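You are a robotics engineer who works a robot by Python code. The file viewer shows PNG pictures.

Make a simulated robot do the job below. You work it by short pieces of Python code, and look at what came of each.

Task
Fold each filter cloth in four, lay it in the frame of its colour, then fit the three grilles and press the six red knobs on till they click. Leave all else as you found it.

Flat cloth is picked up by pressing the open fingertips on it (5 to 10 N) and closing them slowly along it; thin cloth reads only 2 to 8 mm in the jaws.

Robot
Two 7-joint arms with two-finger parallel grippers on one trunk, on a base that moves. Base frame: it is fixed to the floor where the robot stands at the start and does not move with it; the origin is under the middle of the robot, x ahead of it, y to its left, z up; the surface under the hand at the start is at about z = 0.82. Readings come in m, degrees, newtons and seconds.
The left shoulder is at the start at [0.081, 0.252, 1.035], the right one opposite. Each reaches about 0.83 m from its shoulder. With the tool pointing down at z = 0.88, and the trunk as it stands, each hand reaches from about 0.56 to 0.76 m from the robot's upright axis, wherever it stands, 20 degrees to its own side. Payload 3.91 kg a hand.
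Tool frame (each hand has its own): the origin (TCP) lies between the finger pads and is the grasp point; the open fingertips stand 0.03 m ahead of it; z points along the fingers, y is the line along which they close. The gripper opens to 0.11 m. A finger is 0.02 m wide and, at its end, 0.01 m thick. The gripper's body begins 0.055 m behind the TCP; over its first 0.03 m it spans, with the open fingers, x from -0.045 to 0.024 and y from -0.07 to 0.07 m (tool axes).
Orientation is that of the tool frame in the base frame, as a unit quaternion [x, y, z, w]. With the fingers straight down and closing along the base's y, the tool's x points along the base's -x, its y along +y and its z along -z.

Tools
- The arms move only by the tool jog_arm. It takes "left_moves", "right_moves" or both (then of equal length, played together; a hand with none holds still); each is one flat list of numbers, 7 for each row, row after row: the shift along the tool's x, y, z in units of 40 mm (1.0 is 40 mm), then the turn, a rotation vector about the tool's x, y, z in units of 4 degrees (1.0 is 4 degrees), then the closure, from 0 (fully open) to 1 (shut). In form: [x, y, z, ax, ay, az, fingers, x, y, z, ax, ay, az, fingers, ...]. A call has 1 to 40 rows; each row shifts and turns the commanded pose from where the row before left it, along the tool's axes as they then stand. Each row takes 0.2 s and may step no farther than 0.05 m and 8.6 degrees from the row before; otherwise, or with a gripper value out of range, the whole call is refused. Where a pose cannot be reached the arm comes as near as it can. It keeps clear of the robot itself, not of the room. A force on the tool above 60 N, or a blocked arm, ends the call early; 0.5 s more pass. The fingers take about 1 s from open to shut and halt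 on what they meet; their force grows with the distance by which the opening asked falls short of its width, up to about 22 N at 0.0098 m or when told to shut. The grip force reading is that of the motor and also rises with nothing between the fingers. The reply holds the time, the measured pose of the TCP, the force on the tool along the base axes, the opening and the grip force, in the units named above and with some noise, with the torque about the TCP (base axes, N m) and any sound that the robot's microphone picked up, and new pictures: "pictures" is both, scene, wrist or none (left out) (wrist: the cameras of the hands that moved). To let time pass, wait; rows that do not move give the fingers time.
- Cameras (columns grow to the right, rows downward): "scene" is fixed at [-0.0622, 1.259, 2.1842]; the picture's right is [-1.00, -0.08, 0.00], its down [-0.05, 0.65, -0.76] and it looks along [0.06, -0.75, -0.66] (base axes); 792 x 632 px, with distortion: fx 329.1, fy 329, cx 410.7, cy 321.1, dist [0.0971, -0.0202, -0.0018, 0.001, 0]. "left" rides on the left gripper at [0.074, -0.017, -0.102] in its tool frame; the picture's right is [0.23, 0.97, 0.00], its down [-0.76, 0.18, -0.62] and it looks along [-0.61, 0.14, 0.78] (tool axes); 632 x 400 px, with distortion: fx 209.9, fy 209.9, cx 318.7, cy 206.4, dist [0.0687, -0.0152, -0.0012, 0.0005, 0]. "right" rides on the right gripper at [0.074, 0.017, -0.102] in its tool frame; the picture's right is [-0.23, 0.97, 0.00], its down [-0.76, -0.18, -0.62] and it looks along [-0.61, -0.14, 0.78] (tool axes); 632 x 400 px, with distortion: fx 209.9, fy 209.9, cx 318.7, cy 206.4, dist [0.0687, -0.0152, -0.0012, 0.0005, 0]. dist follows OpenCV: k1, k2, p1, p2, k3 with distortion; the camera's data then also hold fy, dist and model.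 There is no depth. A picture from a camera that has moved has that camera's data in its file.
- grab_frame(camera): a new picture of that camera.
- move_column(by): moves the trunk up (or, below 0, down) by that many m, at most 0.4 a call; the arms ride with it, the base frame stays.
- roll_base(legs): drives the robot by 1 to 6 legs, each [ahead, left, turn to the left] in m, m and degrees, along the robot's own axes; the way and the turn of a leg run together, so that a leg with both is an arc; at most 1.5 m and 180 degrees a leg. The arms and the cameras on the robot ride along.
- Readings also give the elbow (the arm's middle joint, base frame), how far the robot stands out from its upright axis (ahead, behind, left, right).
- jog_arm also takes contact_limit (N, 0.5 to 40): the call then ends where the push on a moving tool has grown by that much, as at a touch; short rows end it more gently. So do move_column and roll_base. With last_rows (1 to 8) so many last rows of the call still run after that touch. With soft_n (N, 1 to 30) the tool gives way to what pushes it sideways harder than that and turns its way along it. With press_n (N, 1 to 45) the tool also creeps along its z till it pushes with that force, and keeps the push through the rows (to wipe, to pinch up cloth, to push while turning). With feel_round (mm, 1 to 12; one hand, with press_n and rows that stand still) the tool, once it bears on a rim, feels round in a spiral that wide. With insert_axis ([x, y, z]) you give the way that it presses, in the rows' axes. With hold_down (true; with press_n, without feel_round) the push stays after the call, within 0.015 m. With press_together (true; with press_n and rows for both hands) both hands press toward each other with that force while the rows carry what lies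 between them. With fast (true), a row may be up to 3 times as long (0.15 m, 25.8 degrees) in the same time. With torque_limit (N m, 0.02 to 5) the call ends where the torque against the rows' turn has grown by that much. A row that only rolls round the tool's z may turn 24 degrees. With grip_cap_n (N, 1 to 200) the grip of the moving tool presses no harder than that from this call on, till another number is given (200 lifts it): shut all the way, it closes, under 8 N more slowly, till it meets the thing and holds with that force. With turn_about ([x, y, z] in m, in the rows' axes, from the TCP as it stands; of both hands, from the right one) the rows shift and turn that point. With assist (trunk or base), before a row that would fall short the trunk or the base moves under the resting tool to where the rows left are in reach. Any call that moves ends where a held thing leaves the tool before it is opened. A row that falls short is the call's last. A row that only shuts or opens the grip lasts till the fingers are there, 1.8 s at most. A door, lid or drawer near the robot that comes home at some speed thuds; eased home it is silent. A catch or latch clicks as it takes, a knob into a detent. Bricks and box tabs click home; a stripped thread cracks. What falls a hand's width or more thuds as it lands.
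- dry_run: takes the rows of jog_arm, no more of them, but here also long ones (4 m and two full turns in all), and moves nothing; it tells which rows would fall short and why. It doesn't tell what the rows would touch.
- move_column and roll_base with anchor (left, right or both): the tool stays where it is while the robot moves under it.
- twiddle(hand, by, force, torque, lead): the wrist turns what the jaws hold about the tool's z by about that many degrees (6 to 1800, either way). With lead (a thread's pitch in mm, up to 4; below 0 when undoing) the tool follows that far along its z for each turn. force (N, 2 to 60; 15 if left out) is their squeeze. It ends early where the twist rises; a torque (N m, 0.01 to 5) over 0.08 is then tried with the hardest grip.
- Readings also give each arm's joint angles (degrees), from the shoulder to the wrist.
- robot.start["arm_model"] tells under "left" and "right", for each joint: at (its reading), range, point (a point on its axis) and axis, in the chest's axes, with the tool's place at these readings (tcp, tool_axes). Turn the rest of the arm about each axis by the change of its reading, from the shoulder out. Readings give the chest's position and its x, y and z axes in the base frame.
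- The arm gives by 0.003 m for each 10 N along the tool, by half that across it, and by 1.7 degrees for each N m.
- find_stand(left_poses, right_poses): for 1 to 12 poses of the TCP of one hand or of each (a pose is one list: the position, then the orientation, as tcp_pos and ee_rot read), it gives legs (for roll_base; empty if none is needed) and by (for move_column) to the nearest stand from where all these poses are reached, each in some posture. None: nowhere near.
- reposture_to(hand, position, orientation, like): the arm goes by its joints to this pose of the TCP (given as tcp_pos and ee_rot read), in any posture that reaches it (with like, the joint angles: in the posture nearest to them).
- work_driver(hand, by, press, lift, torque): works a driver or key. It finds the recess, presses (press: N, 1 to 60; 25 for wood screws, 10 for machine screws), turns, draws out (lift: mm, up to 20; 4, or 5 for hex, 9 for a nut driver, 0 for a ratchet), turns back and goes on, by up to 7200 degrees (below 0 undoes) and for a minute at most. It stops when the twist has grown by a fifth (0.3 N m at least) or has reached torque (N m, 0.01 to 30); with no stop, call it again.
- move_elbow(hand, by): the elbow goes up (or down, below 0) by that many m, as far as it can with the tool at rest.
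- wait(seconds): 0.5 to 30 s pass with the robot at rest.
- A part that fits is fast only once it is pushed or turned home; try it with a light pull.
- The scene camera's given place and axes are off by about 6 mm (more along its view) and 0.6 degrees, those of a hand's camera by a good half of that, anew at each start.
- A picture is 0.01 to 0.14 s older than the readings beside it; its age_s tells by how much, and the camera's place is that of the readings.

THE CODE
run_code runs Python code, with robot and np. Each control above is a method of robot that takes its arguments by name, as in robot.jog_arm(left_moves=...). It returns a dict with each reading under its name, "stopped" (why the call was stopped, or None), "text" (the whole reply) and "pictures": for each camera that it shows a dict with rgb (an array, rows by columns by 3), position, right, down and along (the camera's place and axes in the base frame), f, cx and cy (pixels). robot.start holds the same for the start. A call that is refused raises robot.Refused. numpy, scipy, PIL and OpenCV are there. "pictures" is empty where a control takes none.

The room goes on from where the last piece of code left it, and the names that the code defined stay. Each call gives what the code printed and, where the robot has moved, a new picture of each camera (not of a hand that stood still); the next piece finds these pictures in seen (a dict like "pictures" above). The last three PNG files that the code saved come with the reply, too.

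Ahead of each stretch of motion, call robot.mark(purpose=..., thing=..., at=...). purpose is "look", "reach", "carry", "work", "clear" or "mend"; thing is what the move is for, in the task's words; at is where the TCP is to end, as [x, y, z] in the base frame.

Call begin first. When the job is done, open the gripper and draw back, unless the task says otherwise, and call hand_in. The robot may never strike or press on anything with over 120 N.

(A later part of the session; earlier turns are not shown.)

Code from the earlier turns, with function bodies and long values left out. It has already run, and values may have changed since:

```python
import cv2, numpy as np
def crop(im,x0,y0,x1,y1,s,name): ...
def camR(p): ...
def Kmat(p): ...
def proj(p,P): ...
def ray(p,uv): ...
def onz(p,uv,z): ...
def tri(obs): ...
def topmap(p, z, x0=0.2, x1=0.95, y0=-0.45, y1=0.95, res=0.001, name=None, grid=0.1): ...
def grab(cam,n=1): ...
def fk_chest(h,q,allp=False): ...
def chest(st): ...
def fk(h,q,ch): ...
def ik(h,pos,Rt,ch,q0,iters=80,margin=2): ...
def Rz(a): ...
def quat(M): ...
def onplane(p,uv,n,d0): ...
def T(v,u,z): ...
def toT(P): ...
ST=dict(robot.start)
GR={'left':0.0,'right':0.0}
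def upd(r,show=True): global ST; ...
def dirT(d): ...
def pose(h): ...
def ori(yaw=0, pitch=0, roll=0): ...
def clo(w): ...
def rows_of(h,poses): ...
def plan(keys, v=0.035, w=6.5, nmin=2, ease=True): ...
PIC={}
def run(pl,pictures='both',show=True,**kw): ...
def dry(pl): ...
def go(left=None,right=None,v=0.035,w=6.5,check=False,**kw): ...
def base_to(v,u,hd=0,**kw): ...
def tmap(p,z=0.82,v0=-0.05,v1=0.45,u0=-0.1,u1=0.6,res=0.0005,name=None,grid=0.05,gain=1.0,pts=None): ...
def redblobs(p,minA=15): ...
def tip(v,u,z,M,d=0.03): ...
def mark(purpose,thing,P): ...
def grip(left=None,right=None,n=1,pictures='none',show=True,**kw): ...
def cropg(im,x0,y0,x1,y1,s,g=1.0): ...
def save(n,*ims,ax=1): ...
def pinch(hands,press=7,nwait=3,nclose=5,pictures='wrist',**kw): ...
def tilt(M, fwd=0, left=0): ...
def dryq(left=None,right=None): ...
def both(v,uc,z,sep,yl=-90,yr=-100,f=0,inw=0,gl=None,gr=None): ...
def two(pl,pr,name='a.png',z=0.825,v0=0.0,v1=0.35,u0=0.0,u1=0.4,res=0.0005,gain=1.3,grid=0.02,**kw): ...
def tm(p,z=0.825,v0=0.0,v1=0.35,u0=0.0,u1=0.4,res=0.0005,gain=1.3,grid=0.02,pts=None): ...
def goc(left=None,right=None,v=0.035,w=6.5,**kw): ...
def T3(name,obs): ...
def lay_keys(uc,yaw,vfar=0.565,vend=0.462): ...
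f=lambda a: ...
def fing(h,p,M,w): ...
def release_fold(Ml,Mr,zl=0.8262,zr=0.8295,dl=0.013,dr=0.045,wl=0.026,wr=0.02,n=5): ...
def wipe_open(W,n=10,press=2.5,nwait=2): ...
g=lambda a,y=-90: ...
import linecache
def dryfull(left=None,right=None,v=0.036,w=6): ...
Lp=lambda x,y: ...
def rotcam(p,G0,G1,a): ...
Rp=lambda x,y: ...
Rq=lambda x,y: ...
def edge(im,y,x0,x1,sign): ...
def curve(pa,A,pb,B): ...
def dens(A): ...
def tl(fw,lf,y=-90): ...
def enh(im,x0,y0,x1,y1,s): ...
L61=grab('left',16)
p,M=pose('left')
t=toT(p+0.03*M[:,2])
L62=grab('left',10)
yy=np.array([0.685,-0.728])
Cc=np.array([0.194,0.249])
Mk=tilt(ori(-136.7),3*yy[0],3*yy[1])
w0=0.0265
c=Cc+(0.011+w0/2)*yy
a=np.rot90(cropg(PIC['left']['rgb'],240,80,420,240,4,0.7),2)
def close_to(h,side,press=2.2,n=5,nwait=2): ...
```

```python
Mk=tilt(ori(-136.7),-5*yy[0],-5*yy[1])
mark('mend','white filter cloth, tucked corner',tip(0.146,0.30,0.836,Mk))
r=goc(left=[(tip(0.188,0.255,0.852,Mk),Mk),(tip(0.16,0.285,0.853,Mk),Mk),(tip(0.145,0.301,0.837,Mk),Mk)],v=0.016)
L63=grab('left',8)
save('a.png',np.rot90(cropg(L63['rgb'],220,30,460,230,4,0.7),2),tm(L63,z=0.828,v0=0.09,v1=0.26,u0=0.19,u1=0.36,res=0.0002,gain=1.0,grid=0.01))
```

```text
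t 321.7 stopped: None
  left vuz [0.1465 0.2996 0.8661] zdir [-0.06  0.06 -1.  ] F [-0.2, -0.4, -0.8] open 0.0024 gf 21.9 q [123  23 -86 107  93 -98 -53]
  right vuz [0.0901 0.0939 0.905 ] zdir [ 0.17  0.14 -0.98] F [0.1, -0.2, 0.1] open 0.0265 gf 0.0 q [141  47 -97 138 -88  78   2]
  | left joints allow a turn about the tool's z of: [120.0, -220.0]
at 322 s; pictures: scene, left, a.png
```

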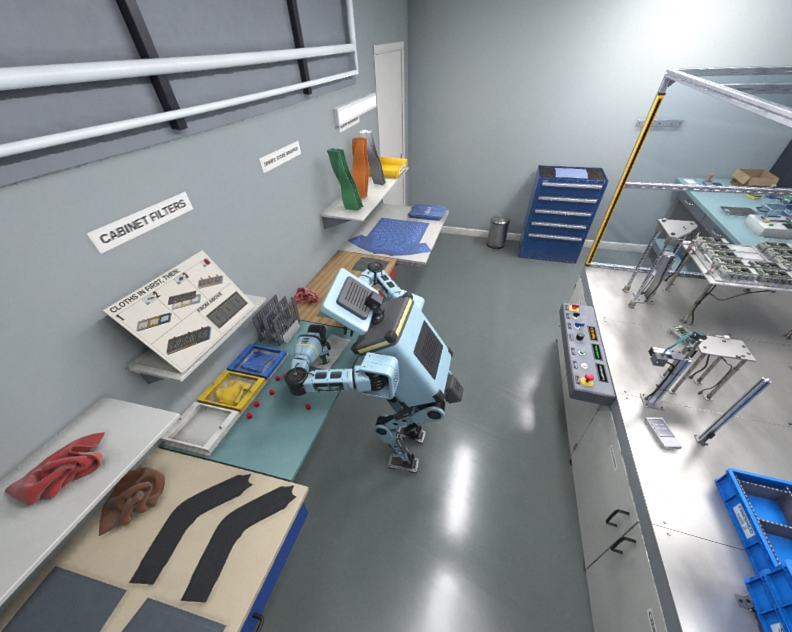

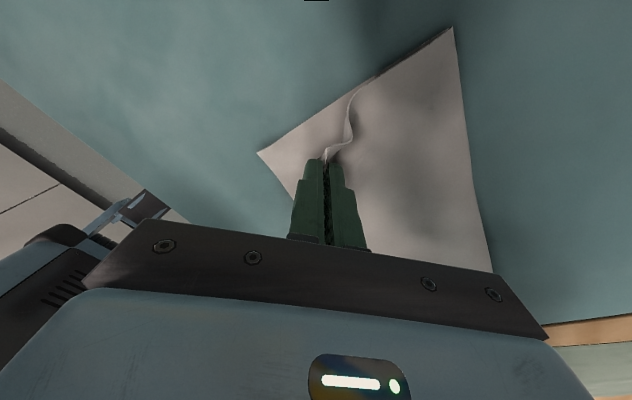

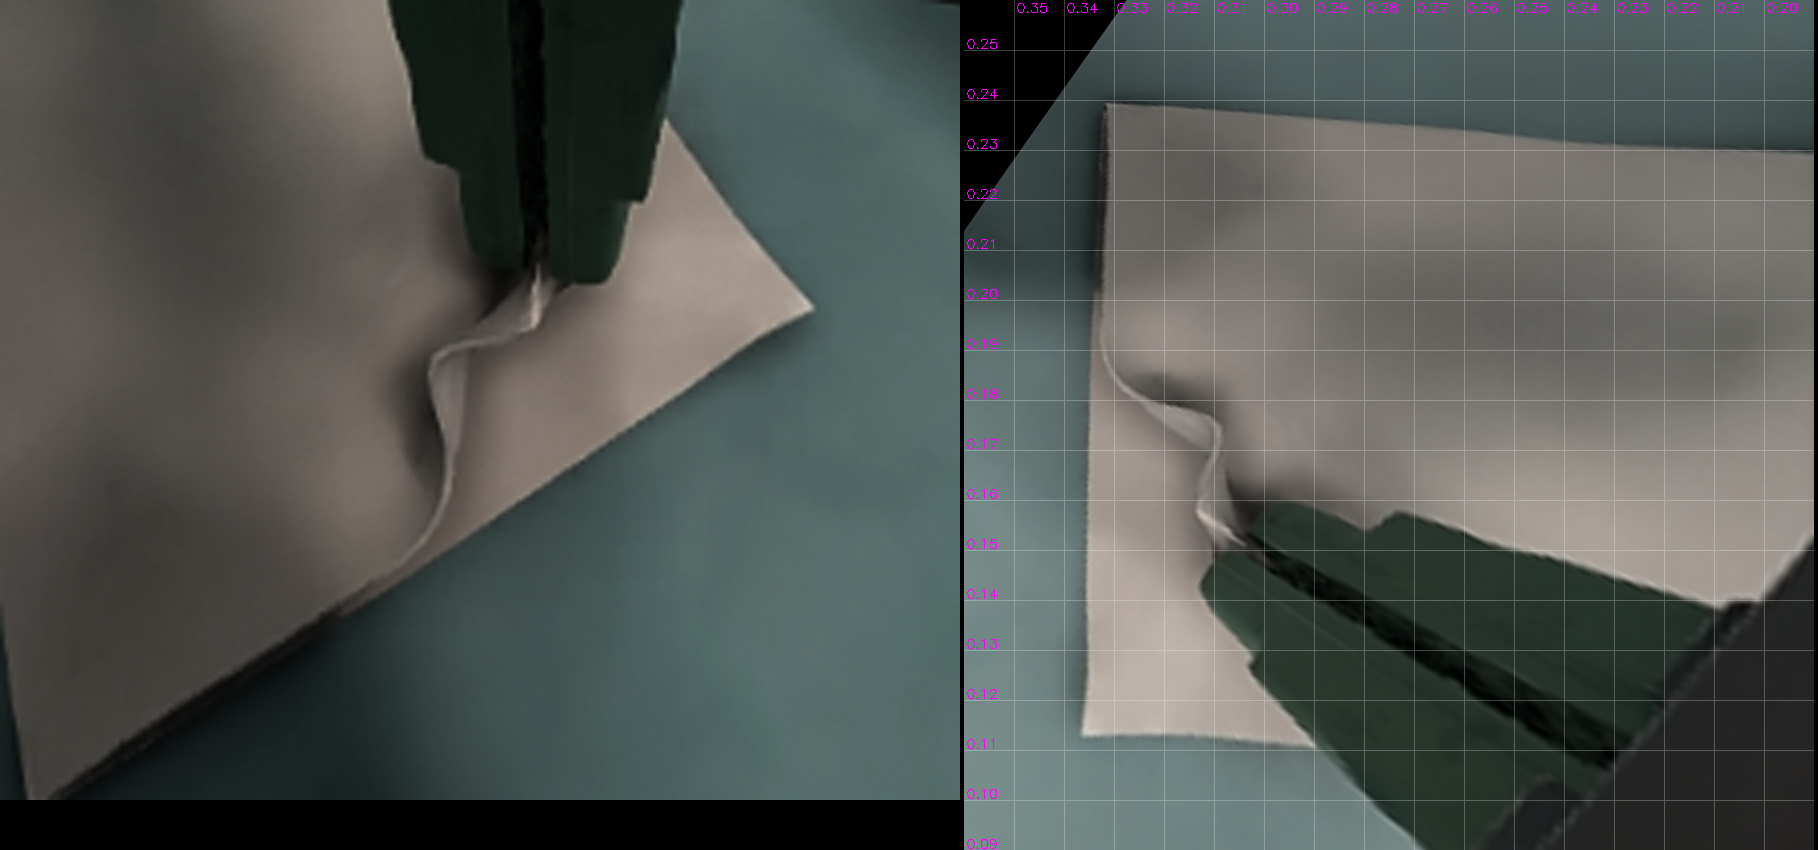

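```python
Mk=ori(-136.7)
mark('mend','white filter cloth, tucked corner',tip(0.135,0.312,0.827,Mk))
r=goc(left=[(tip(0.148,0.298,0.8285,Mk),Mk)],v=0.008,show=False,pictures='none')
r=wipe_open({'left':0.04},n=6,press=3,nwait=2)
a=np.rot90(cropg(PIC['left']['rgb'],220,60,440,240,4,0.7),2)
save('a.png',a)
```

```text
t 324.5 stopped: None
  left vuz [0.1353 0.3112 0.8568] zdir [ 0.  0. -1.] F [0.0, -0.8, -0.5] open 0.0401 gf 0.0 q [122  28 -87 115  90 -93 -50]
  right vuz [0.0901 0.0939 0.9051] zdir [ 0.17  0.14 -0.98] F [0.1, 0.2, 0.0] open 0.0265 gf 0.1 q [141  47 -97 138 -88  78   2]
  | left joints allow a turn about the tool's z of: [120.0, -220.0]
at 325 s; pictures: scene, left, a.png
```

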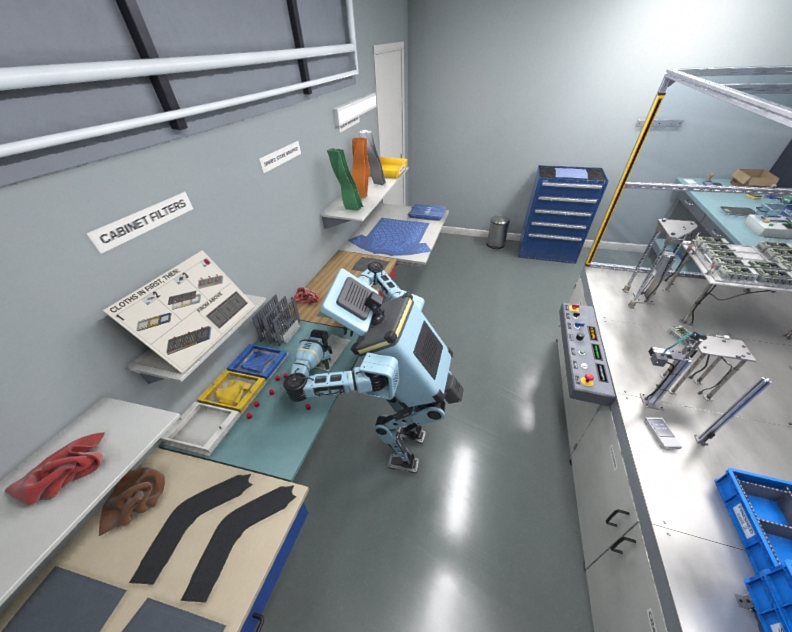

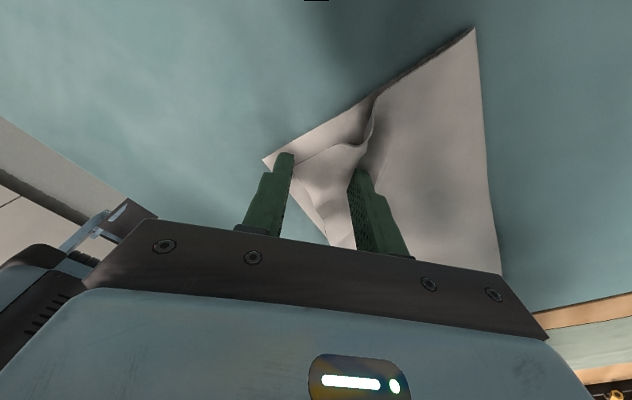

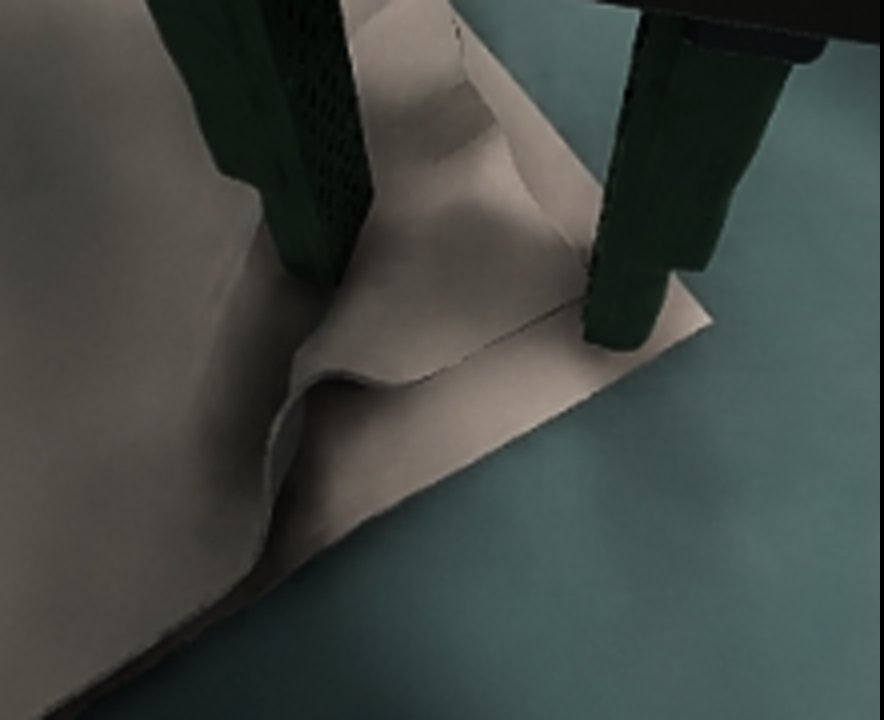

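```python
M2=ori(-4)
Pr=tip(0.162,0.1025,0.862,M2)
Ml=tilt(ori(-90),0,-12)
mark('reach','white filter cloth, end for the second fold',tip(0.162,0.1025,0.827,M2))
kl=[(tip(0.136,0.313,0.865,Mk),Mk),(tip(0.15,0.40,0.93,tilt(ori(-110),0,-6)),tilt(ori(-110),0,-6)),(tip(0.16,0.47,0.96,Ml),Ml,clo(0.043))]
kr=[(tip(0.11,0.099,0.88,tl(7,6,-70)),tl(7,6,-70)),(tip(0.145,0.101,0.88,tl(2,2,-28)),tl(2,2,-28)),(Pr,M2,clo(0.043))]
r=goc(left=kl,right=kr,v=0.03,w=7.5)
L64=grab('left',4);R57=grab('right',5)
pts=fing('right',tip(0.162,0.1025,0.826,M2),M2,0.043)
two(L64,R57,v0=0.05,v1=0.3,u0=0.02,u1=0.42,gain=1.0,pts=pts)
```

```text
t 327.8 stopped: None
  left vuz [0.1611 0.4763 0.989 ] zdir [-0.01 -0.21 -0.98] F [-0.2, -0.6, -0.5] open 0.0432 gf 0.1 q [130  56 -74 112 109 -98 -31]
  right vuz [0.1619 0.1026 0.8927] zdir [ 0.  0. -1.] F [-0.3, 0.1, 0.1] open 0.0415 gf 0.0 q [135  37 -96 115 -81  87 -98]
  | left joints allow a turn about the tool's z of: [140.0, -210.0]
  | right joints allow a turn about the tool's z of: [280.0, -70.0]
at 328 s; pictures: scene, right, left, a.png
```

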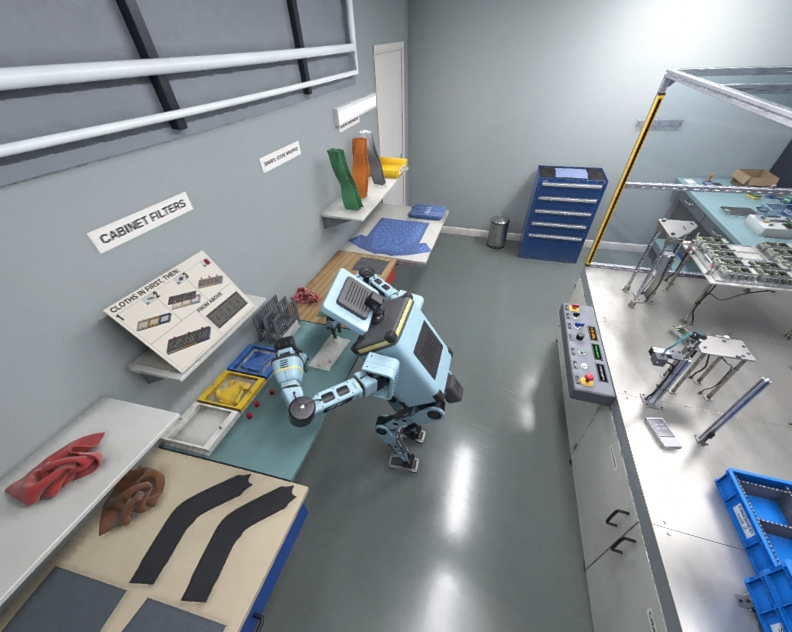

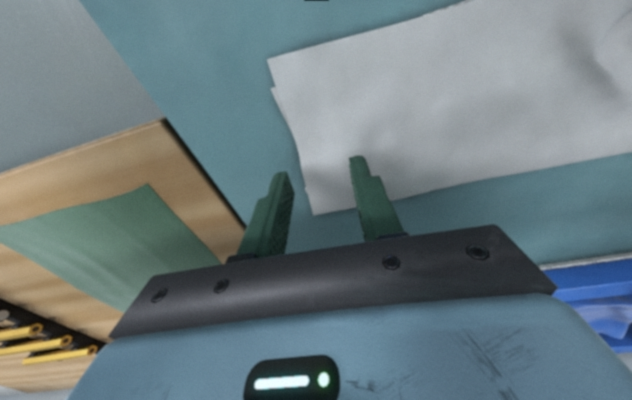

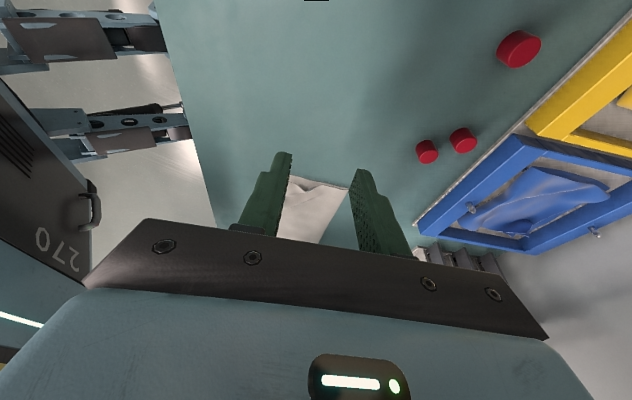

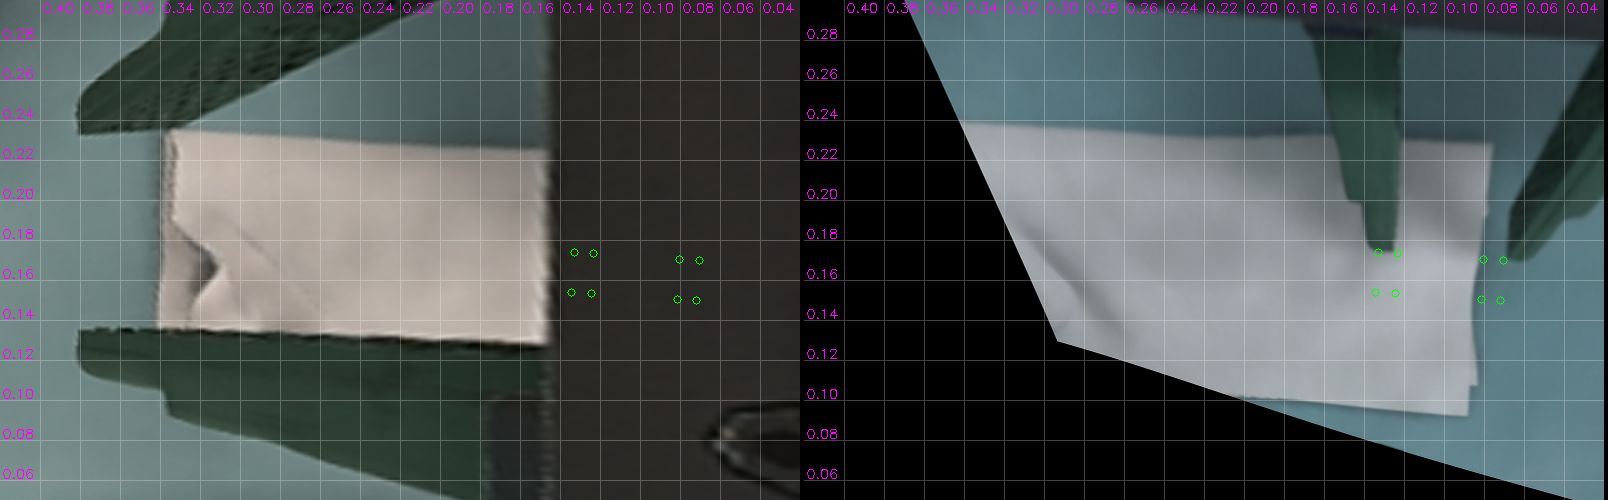

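```python
P=tip(0.163,0.1115,0.829,M2)
mark('reach','white filter cloth, end for the second fold',P)
r=goc(right=[(P,M2,clo(0.044))],v=0.018,pictures='wrist')
a=np.rot90(cropg(PIC['right']['rgb'],220,60,440,250,4,0.9),2)
r=pinch(['right'],press=7,nwait=3,nclose=8)
save('a.png',a,np.rot90(cropg(PIC['right']['rgb'],220,60,440,250,4,0.9),2))
```

```text
t 329.5 stopped: None
  left vuz [0.1611 0.4762 0.9891] zdir [-0.01 -0.2  -0.98] F [-0.2, -0.6, -0.7] open 0.0432 gf 0.1 q [130  55 -74 112 109 -99 -31]
  right vuz [0.1631 0.1113 0.8586] zdir [-0.01 -0.   -1.  ] F [0.4, 0.3, 0.4] open 0.0435 gf 0.0 q [132  35 -98 114 -85  84 -97]
  | right joints allow a turn about the tool's z of: [270.0, -70.0]
t 338.5 stopped: None
  left vuz [0.1608 0.4763 0.9893] zdir [-0.01 -0.2  -0.98] F [-0.4, -0.5, -0.6] open 0.0432 gf 0.0 q [130  55 -74 112 109 -99 -31]
  right vuz [0.1628 0.1121 0.8557] zdir [ 0. -0. -1.] F [-0.6, 0.3, 6.9] open 0.0088 gf 4.8 q [131  35 -98 114 -86  84 -96]
  | right joints allow a turn about the tool's z of: [270.0, -70.0]
at 339 s; pictures: scene, right, a.png
```

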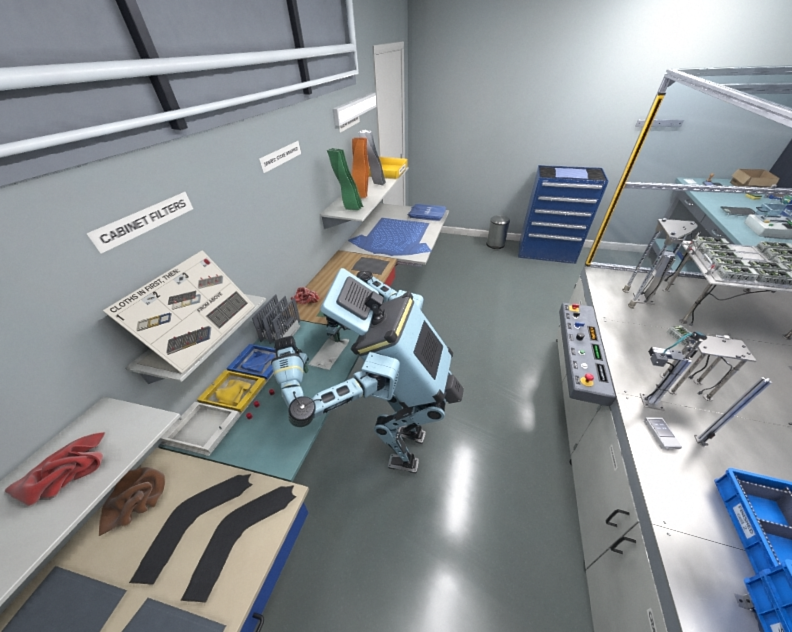

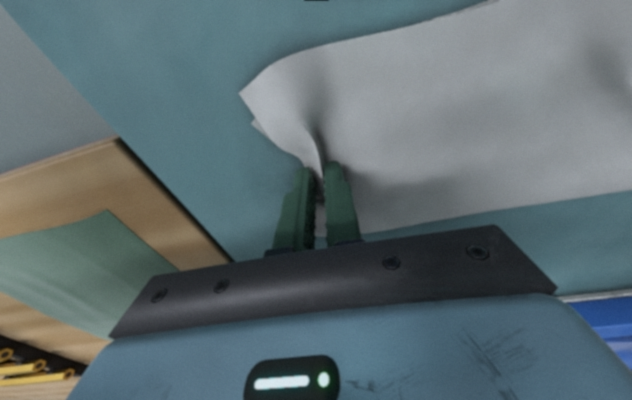

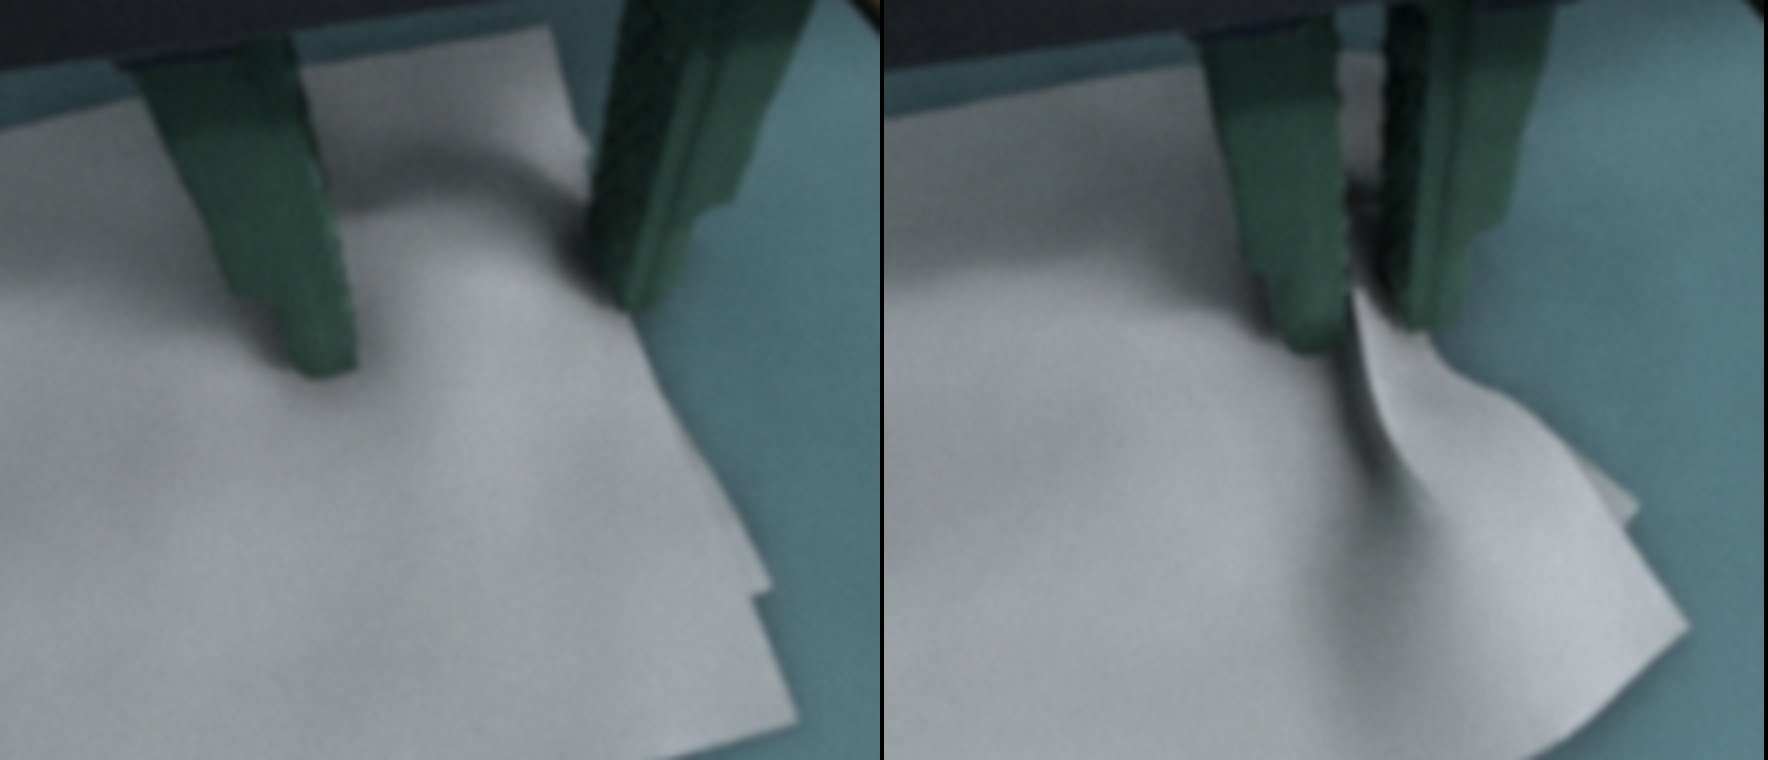

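```python
ks=sorted([k for k in linecache.cache if k.startswith('code')],key=lambda s:int(s[4:]))
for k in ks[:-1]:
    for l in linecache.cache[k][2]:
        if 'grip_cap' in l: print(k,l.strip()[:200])
r=grip(right=1.0,grip_cap_n=200,pictures='wrist')
save('a.png',np.rot90(cropg(PIC['right']['rgb'],220,60,440,250,4,0.9),2))
```

```text
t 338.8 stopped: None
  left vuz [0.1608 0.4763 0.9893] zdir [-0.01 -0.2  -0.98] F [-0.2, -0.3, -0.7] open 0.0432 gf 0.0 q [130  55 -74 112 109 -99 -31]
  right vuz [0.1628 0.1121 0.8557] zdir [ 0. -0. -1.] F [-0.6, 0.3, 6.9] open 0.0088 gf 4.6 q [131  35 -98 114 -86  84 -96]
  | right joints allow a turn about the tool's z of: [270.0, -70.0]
at 339 s; pictures: scene, a.png
```

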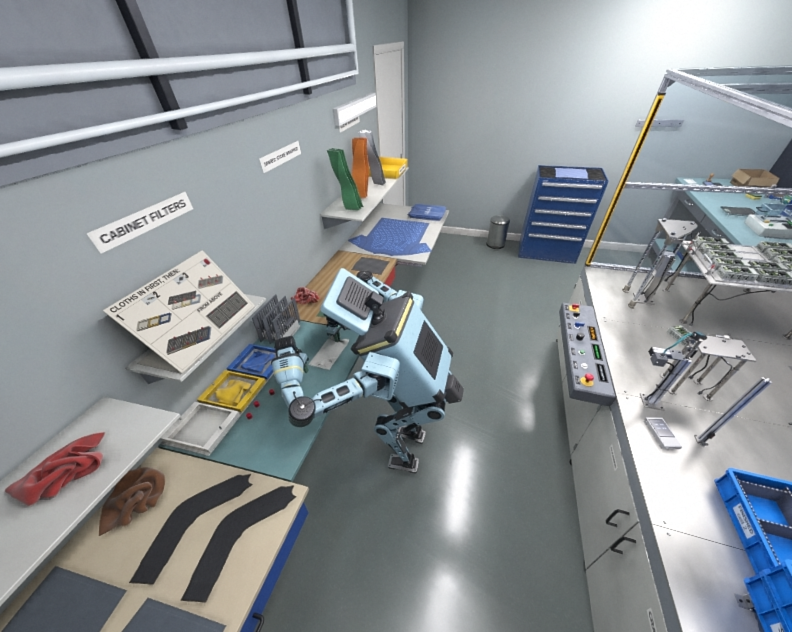

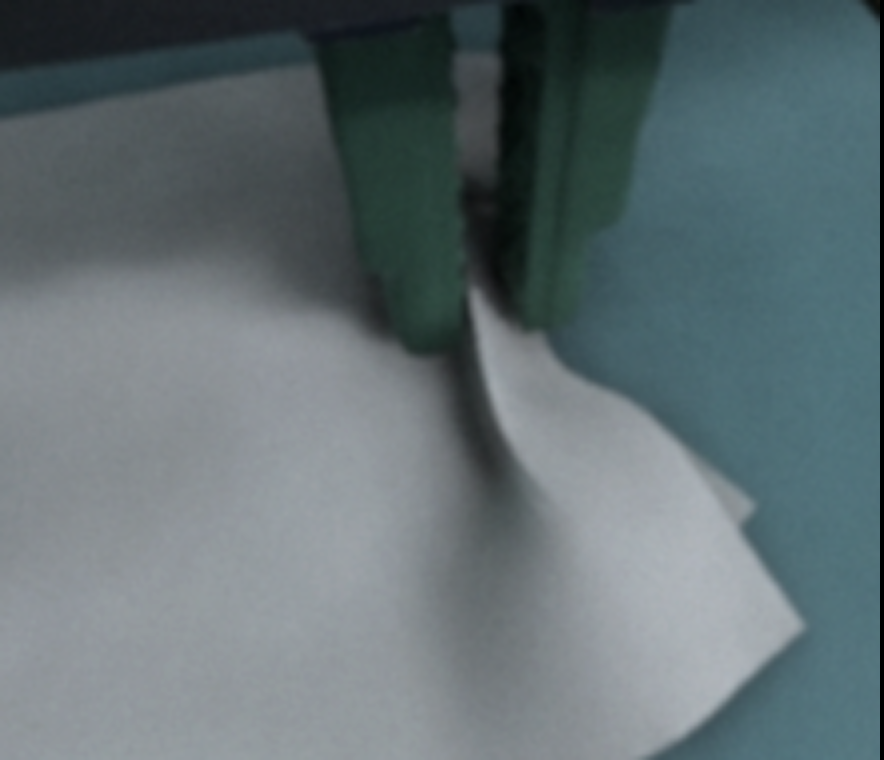

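```python
mark('reach','white filter cloth, end for the second fold',pose('right')[0])
r=robot.jog_arm(right_moves=[0,0,-0.05,0,0,0,1.0, 0,0,0,0,0,0,1.0, 0,0,0,0,0,0,1.0],pictures='wrist'); PIC.update(r['pictures']); upd(r)
save('a.png',np.rot90(cropg(PIC['right']['rgb'],220,60,440,250,4,0.9),2))
```

```text
t 339.6 stopped: None
  left vuz [0.161  0.4763 0.9893] zdir [-0.01 -0.2  -0.98] F [-0.5, -0.4, -0.9] open 0.0432 gf 0.0 q [130  55 -74 112 109 -99 -31]
  right vuz [0.1627 0.1117 0.856 ] zdir [ 0. -0. -1.] F [0.0, 0.0, 2.6] open 0.0044 gf 21.1 q [131  35 -98 114 -86  84 -96]
  | right joints allow a turn about the tool's z of: [270.0, -70.0]
at 340 s; pictures: scene, right, a.png
```

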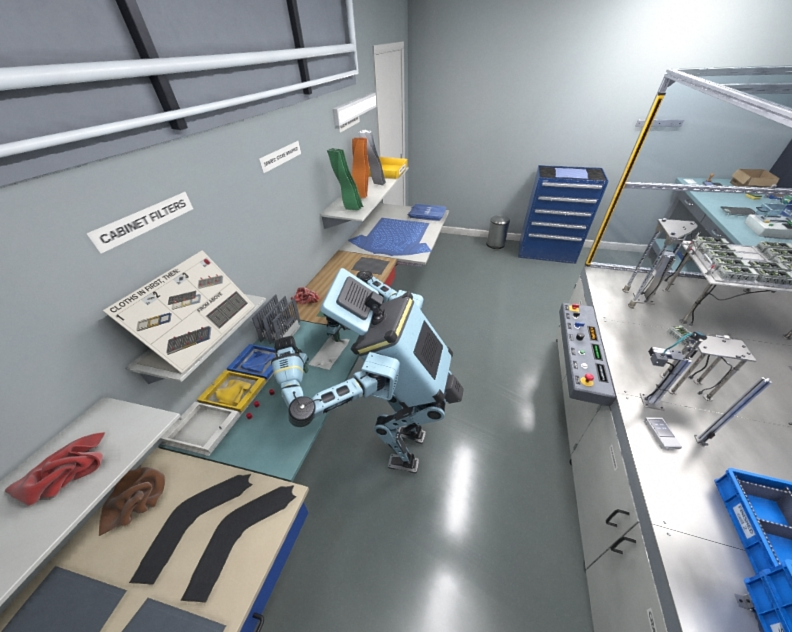

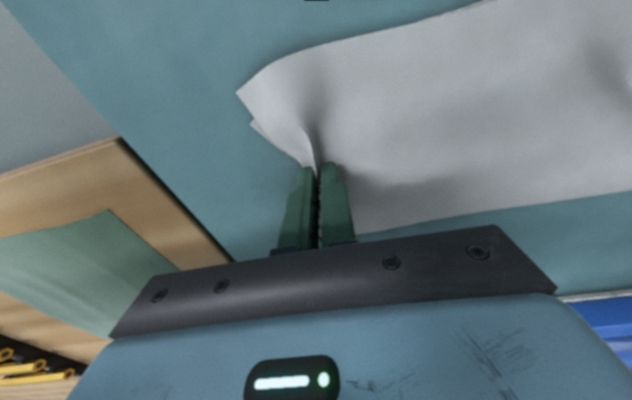

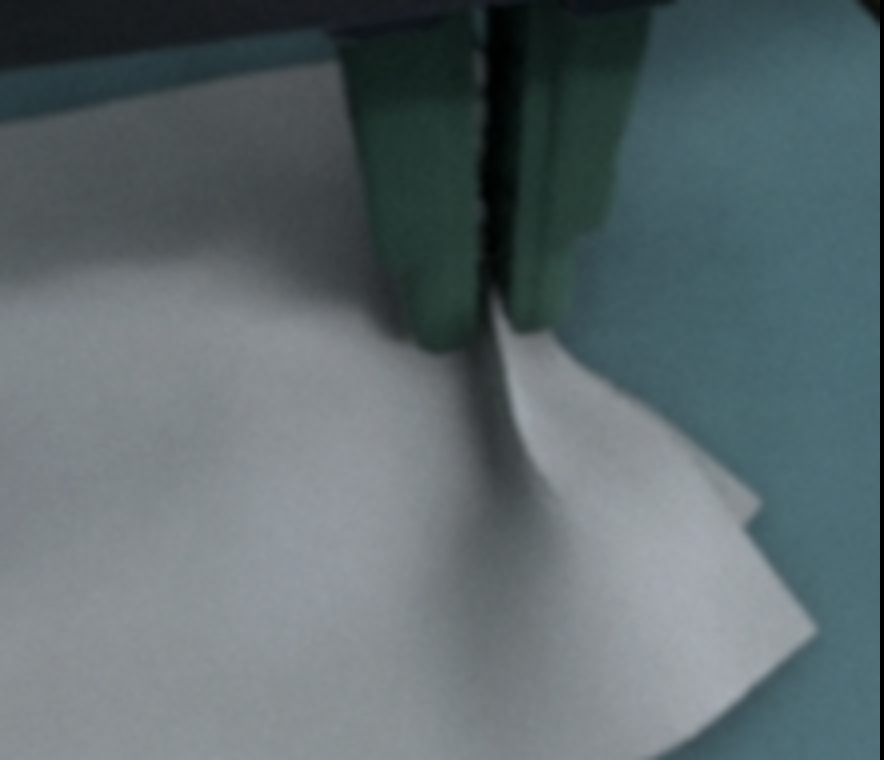

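```python
mark('work','white filter cloth, second fold',tip(0.17,0.27,0.84,M2))
r=goc(right=[(tip(0.163,0.116,0.85,M2),M2),(tip(0.164,0.14,0.885,M2),M2),(tip(0.166,0.185,0.902,M2),M2),(tip(0.168,0.225,0.888,M2),M2)],v=0.017)
L65=grab('left',4);R58=grab('right',5)
two(L65,R58,v0=0.05,v1=0.3,u0=0.06,u1=0.40,gain=1.0,res=0.0004)
save('b.png',np.rot90(cropg(R58['rgb'],200,0,560,250,3,0.9),2),np.rot90(cropg(L65['rgb'],240,130,400,250,5,0.9),2))
```

```text
t 342.2 stopped: None
  left vuz [0.1612 0.4761 0.9892] zdir [-0.01 -0.2  -0.98] F [-0.5, -0.5, -0.8] open 0.0432 gf 0.1 q [130  55 -74 112 109 -99 -31]
  right vuz [0.1692 0.2254 0.9173] zdir [-0.  0. -1.] F [0.1, 0.0, 0.0] open 0.0044 gf 21.1 q [136  16 -93 100 -78  88 -92]
  | right joints allow a turn about the tool's z of: [280.0, -80.0]
at 342 s; pictures: scene, right, a.png, b.png
```

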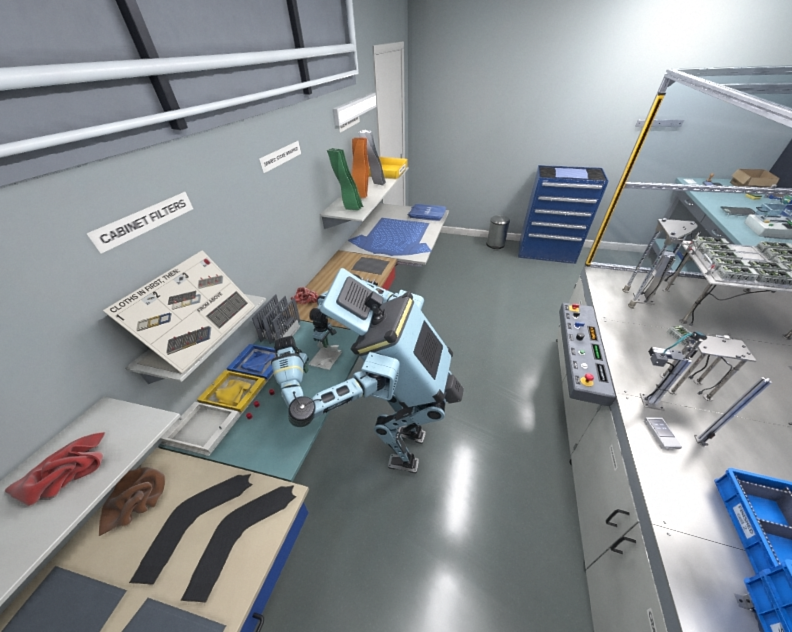

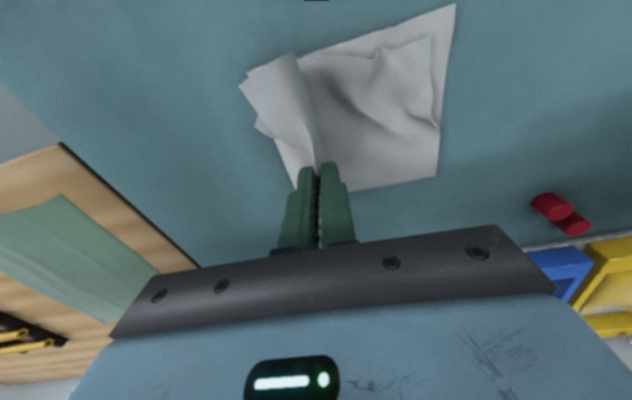

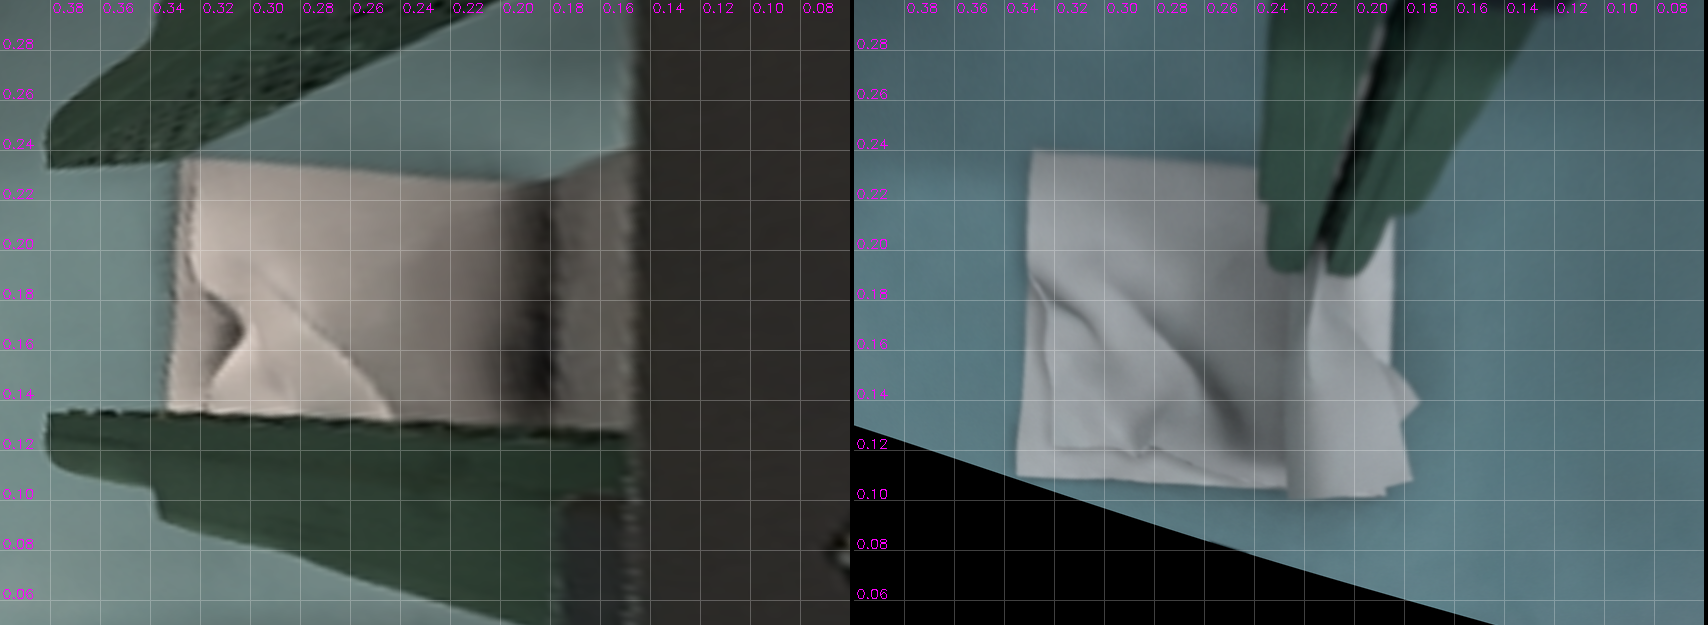

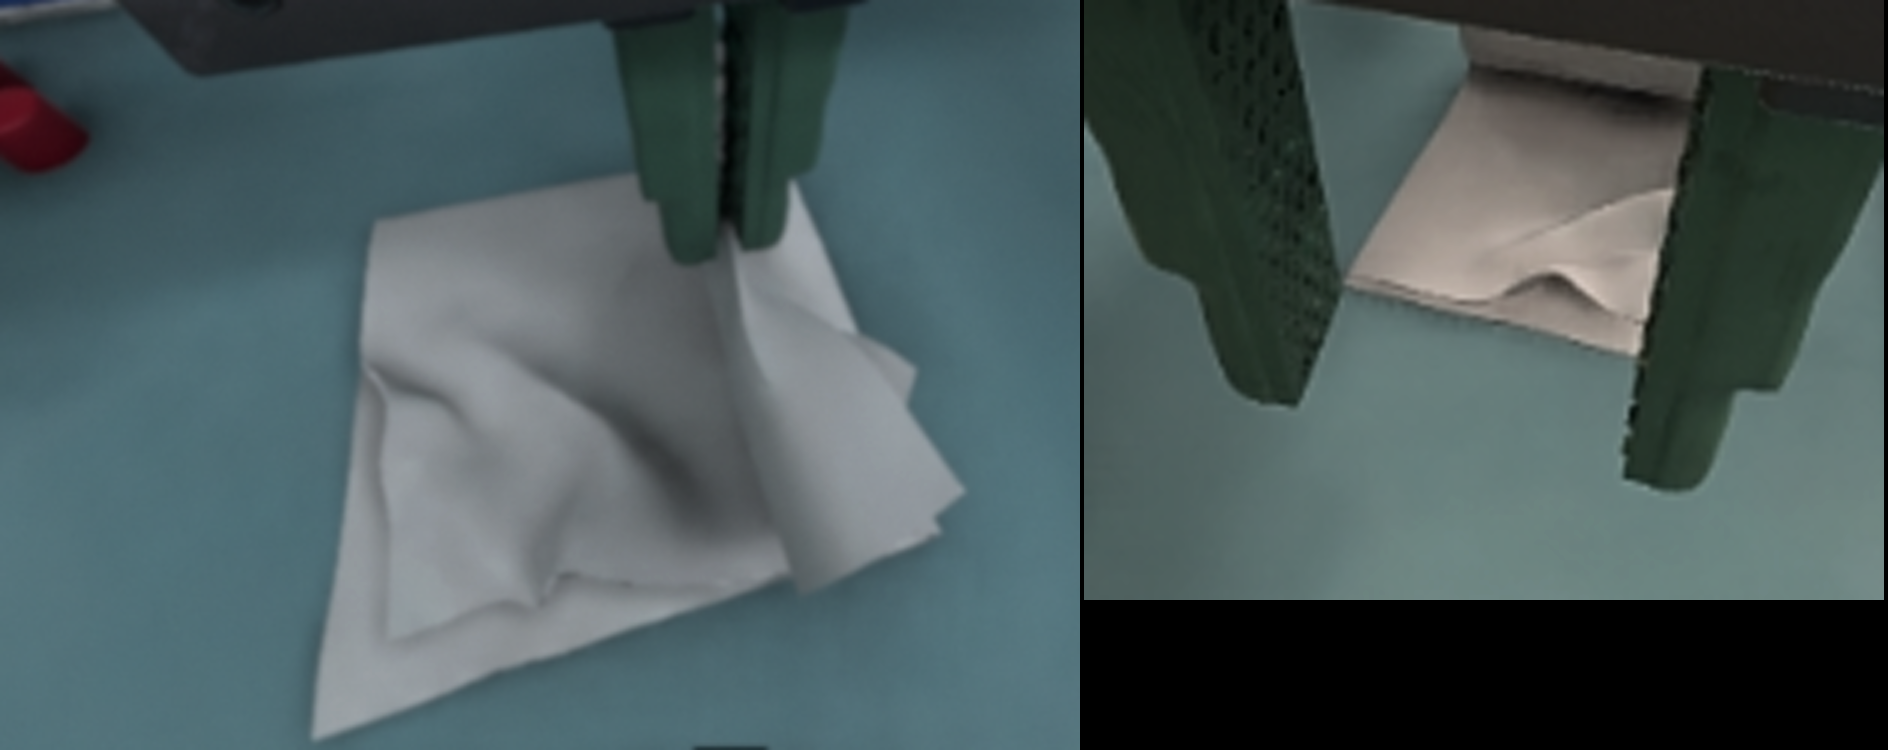

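```python
mark('work','white filter cloth, second fold',tip(0.171,0.281,0.835,M2))
r=goc(right=[(tip(0.170,0.262,0.862,M2),M2),(tip(0.171,0.280,0.837,M2),M2)],v=0.015,show=False,pictures='none')
mark('clear','white filter cloth',tip(0.171,0.272,0.875,M2))
r=goc(right=[(tip(0.171,0.281,0.837,M2),M2,clo(0.024)),(tip(0.171,0.279,0.85,M2),M2,clo(0.03)),(tip(0.170,0.268,0.878,M2),M2,clo(0.03))],v=[0.0006,0.008,0.018])
L66=grab('left',4);R59=grab('right',6)
two(L66,R59,v0=0.07,v1=0.27,u0=0.16,u1=0.38,gain=1.0,res=0.0003,z=0.83,grid=0.01)
save('b.png',np.rot90(cropg(R59['rgb'],200,0,480,250,4,0.9),2),np.rot90(cropg(L66['rgb'],240,130,400,250,5,0.9),2))
```

```text
t 346.1 stopped: None
  left vuz [0.161  0.4762 0.9891] zdir [-0.01 -0.2  -0.98] F [-0.3, -0.6, -0.9] open 0.0432 gf 0.1 q [130  55 -74 112 109 -99 -31]
  right vuz [0.1705 0.267  0.9076] zdir [-0.  0. -1.] F [0.1, 0.4, -0.3] open 0.0296 gf 0.0 q [135   9 -93  93 -79  88 -91]
  | right joints allow a turn about the tool's z of: [280.0, -80.0]
at 346 s; pictures: scene, right, a.png, b.png
```

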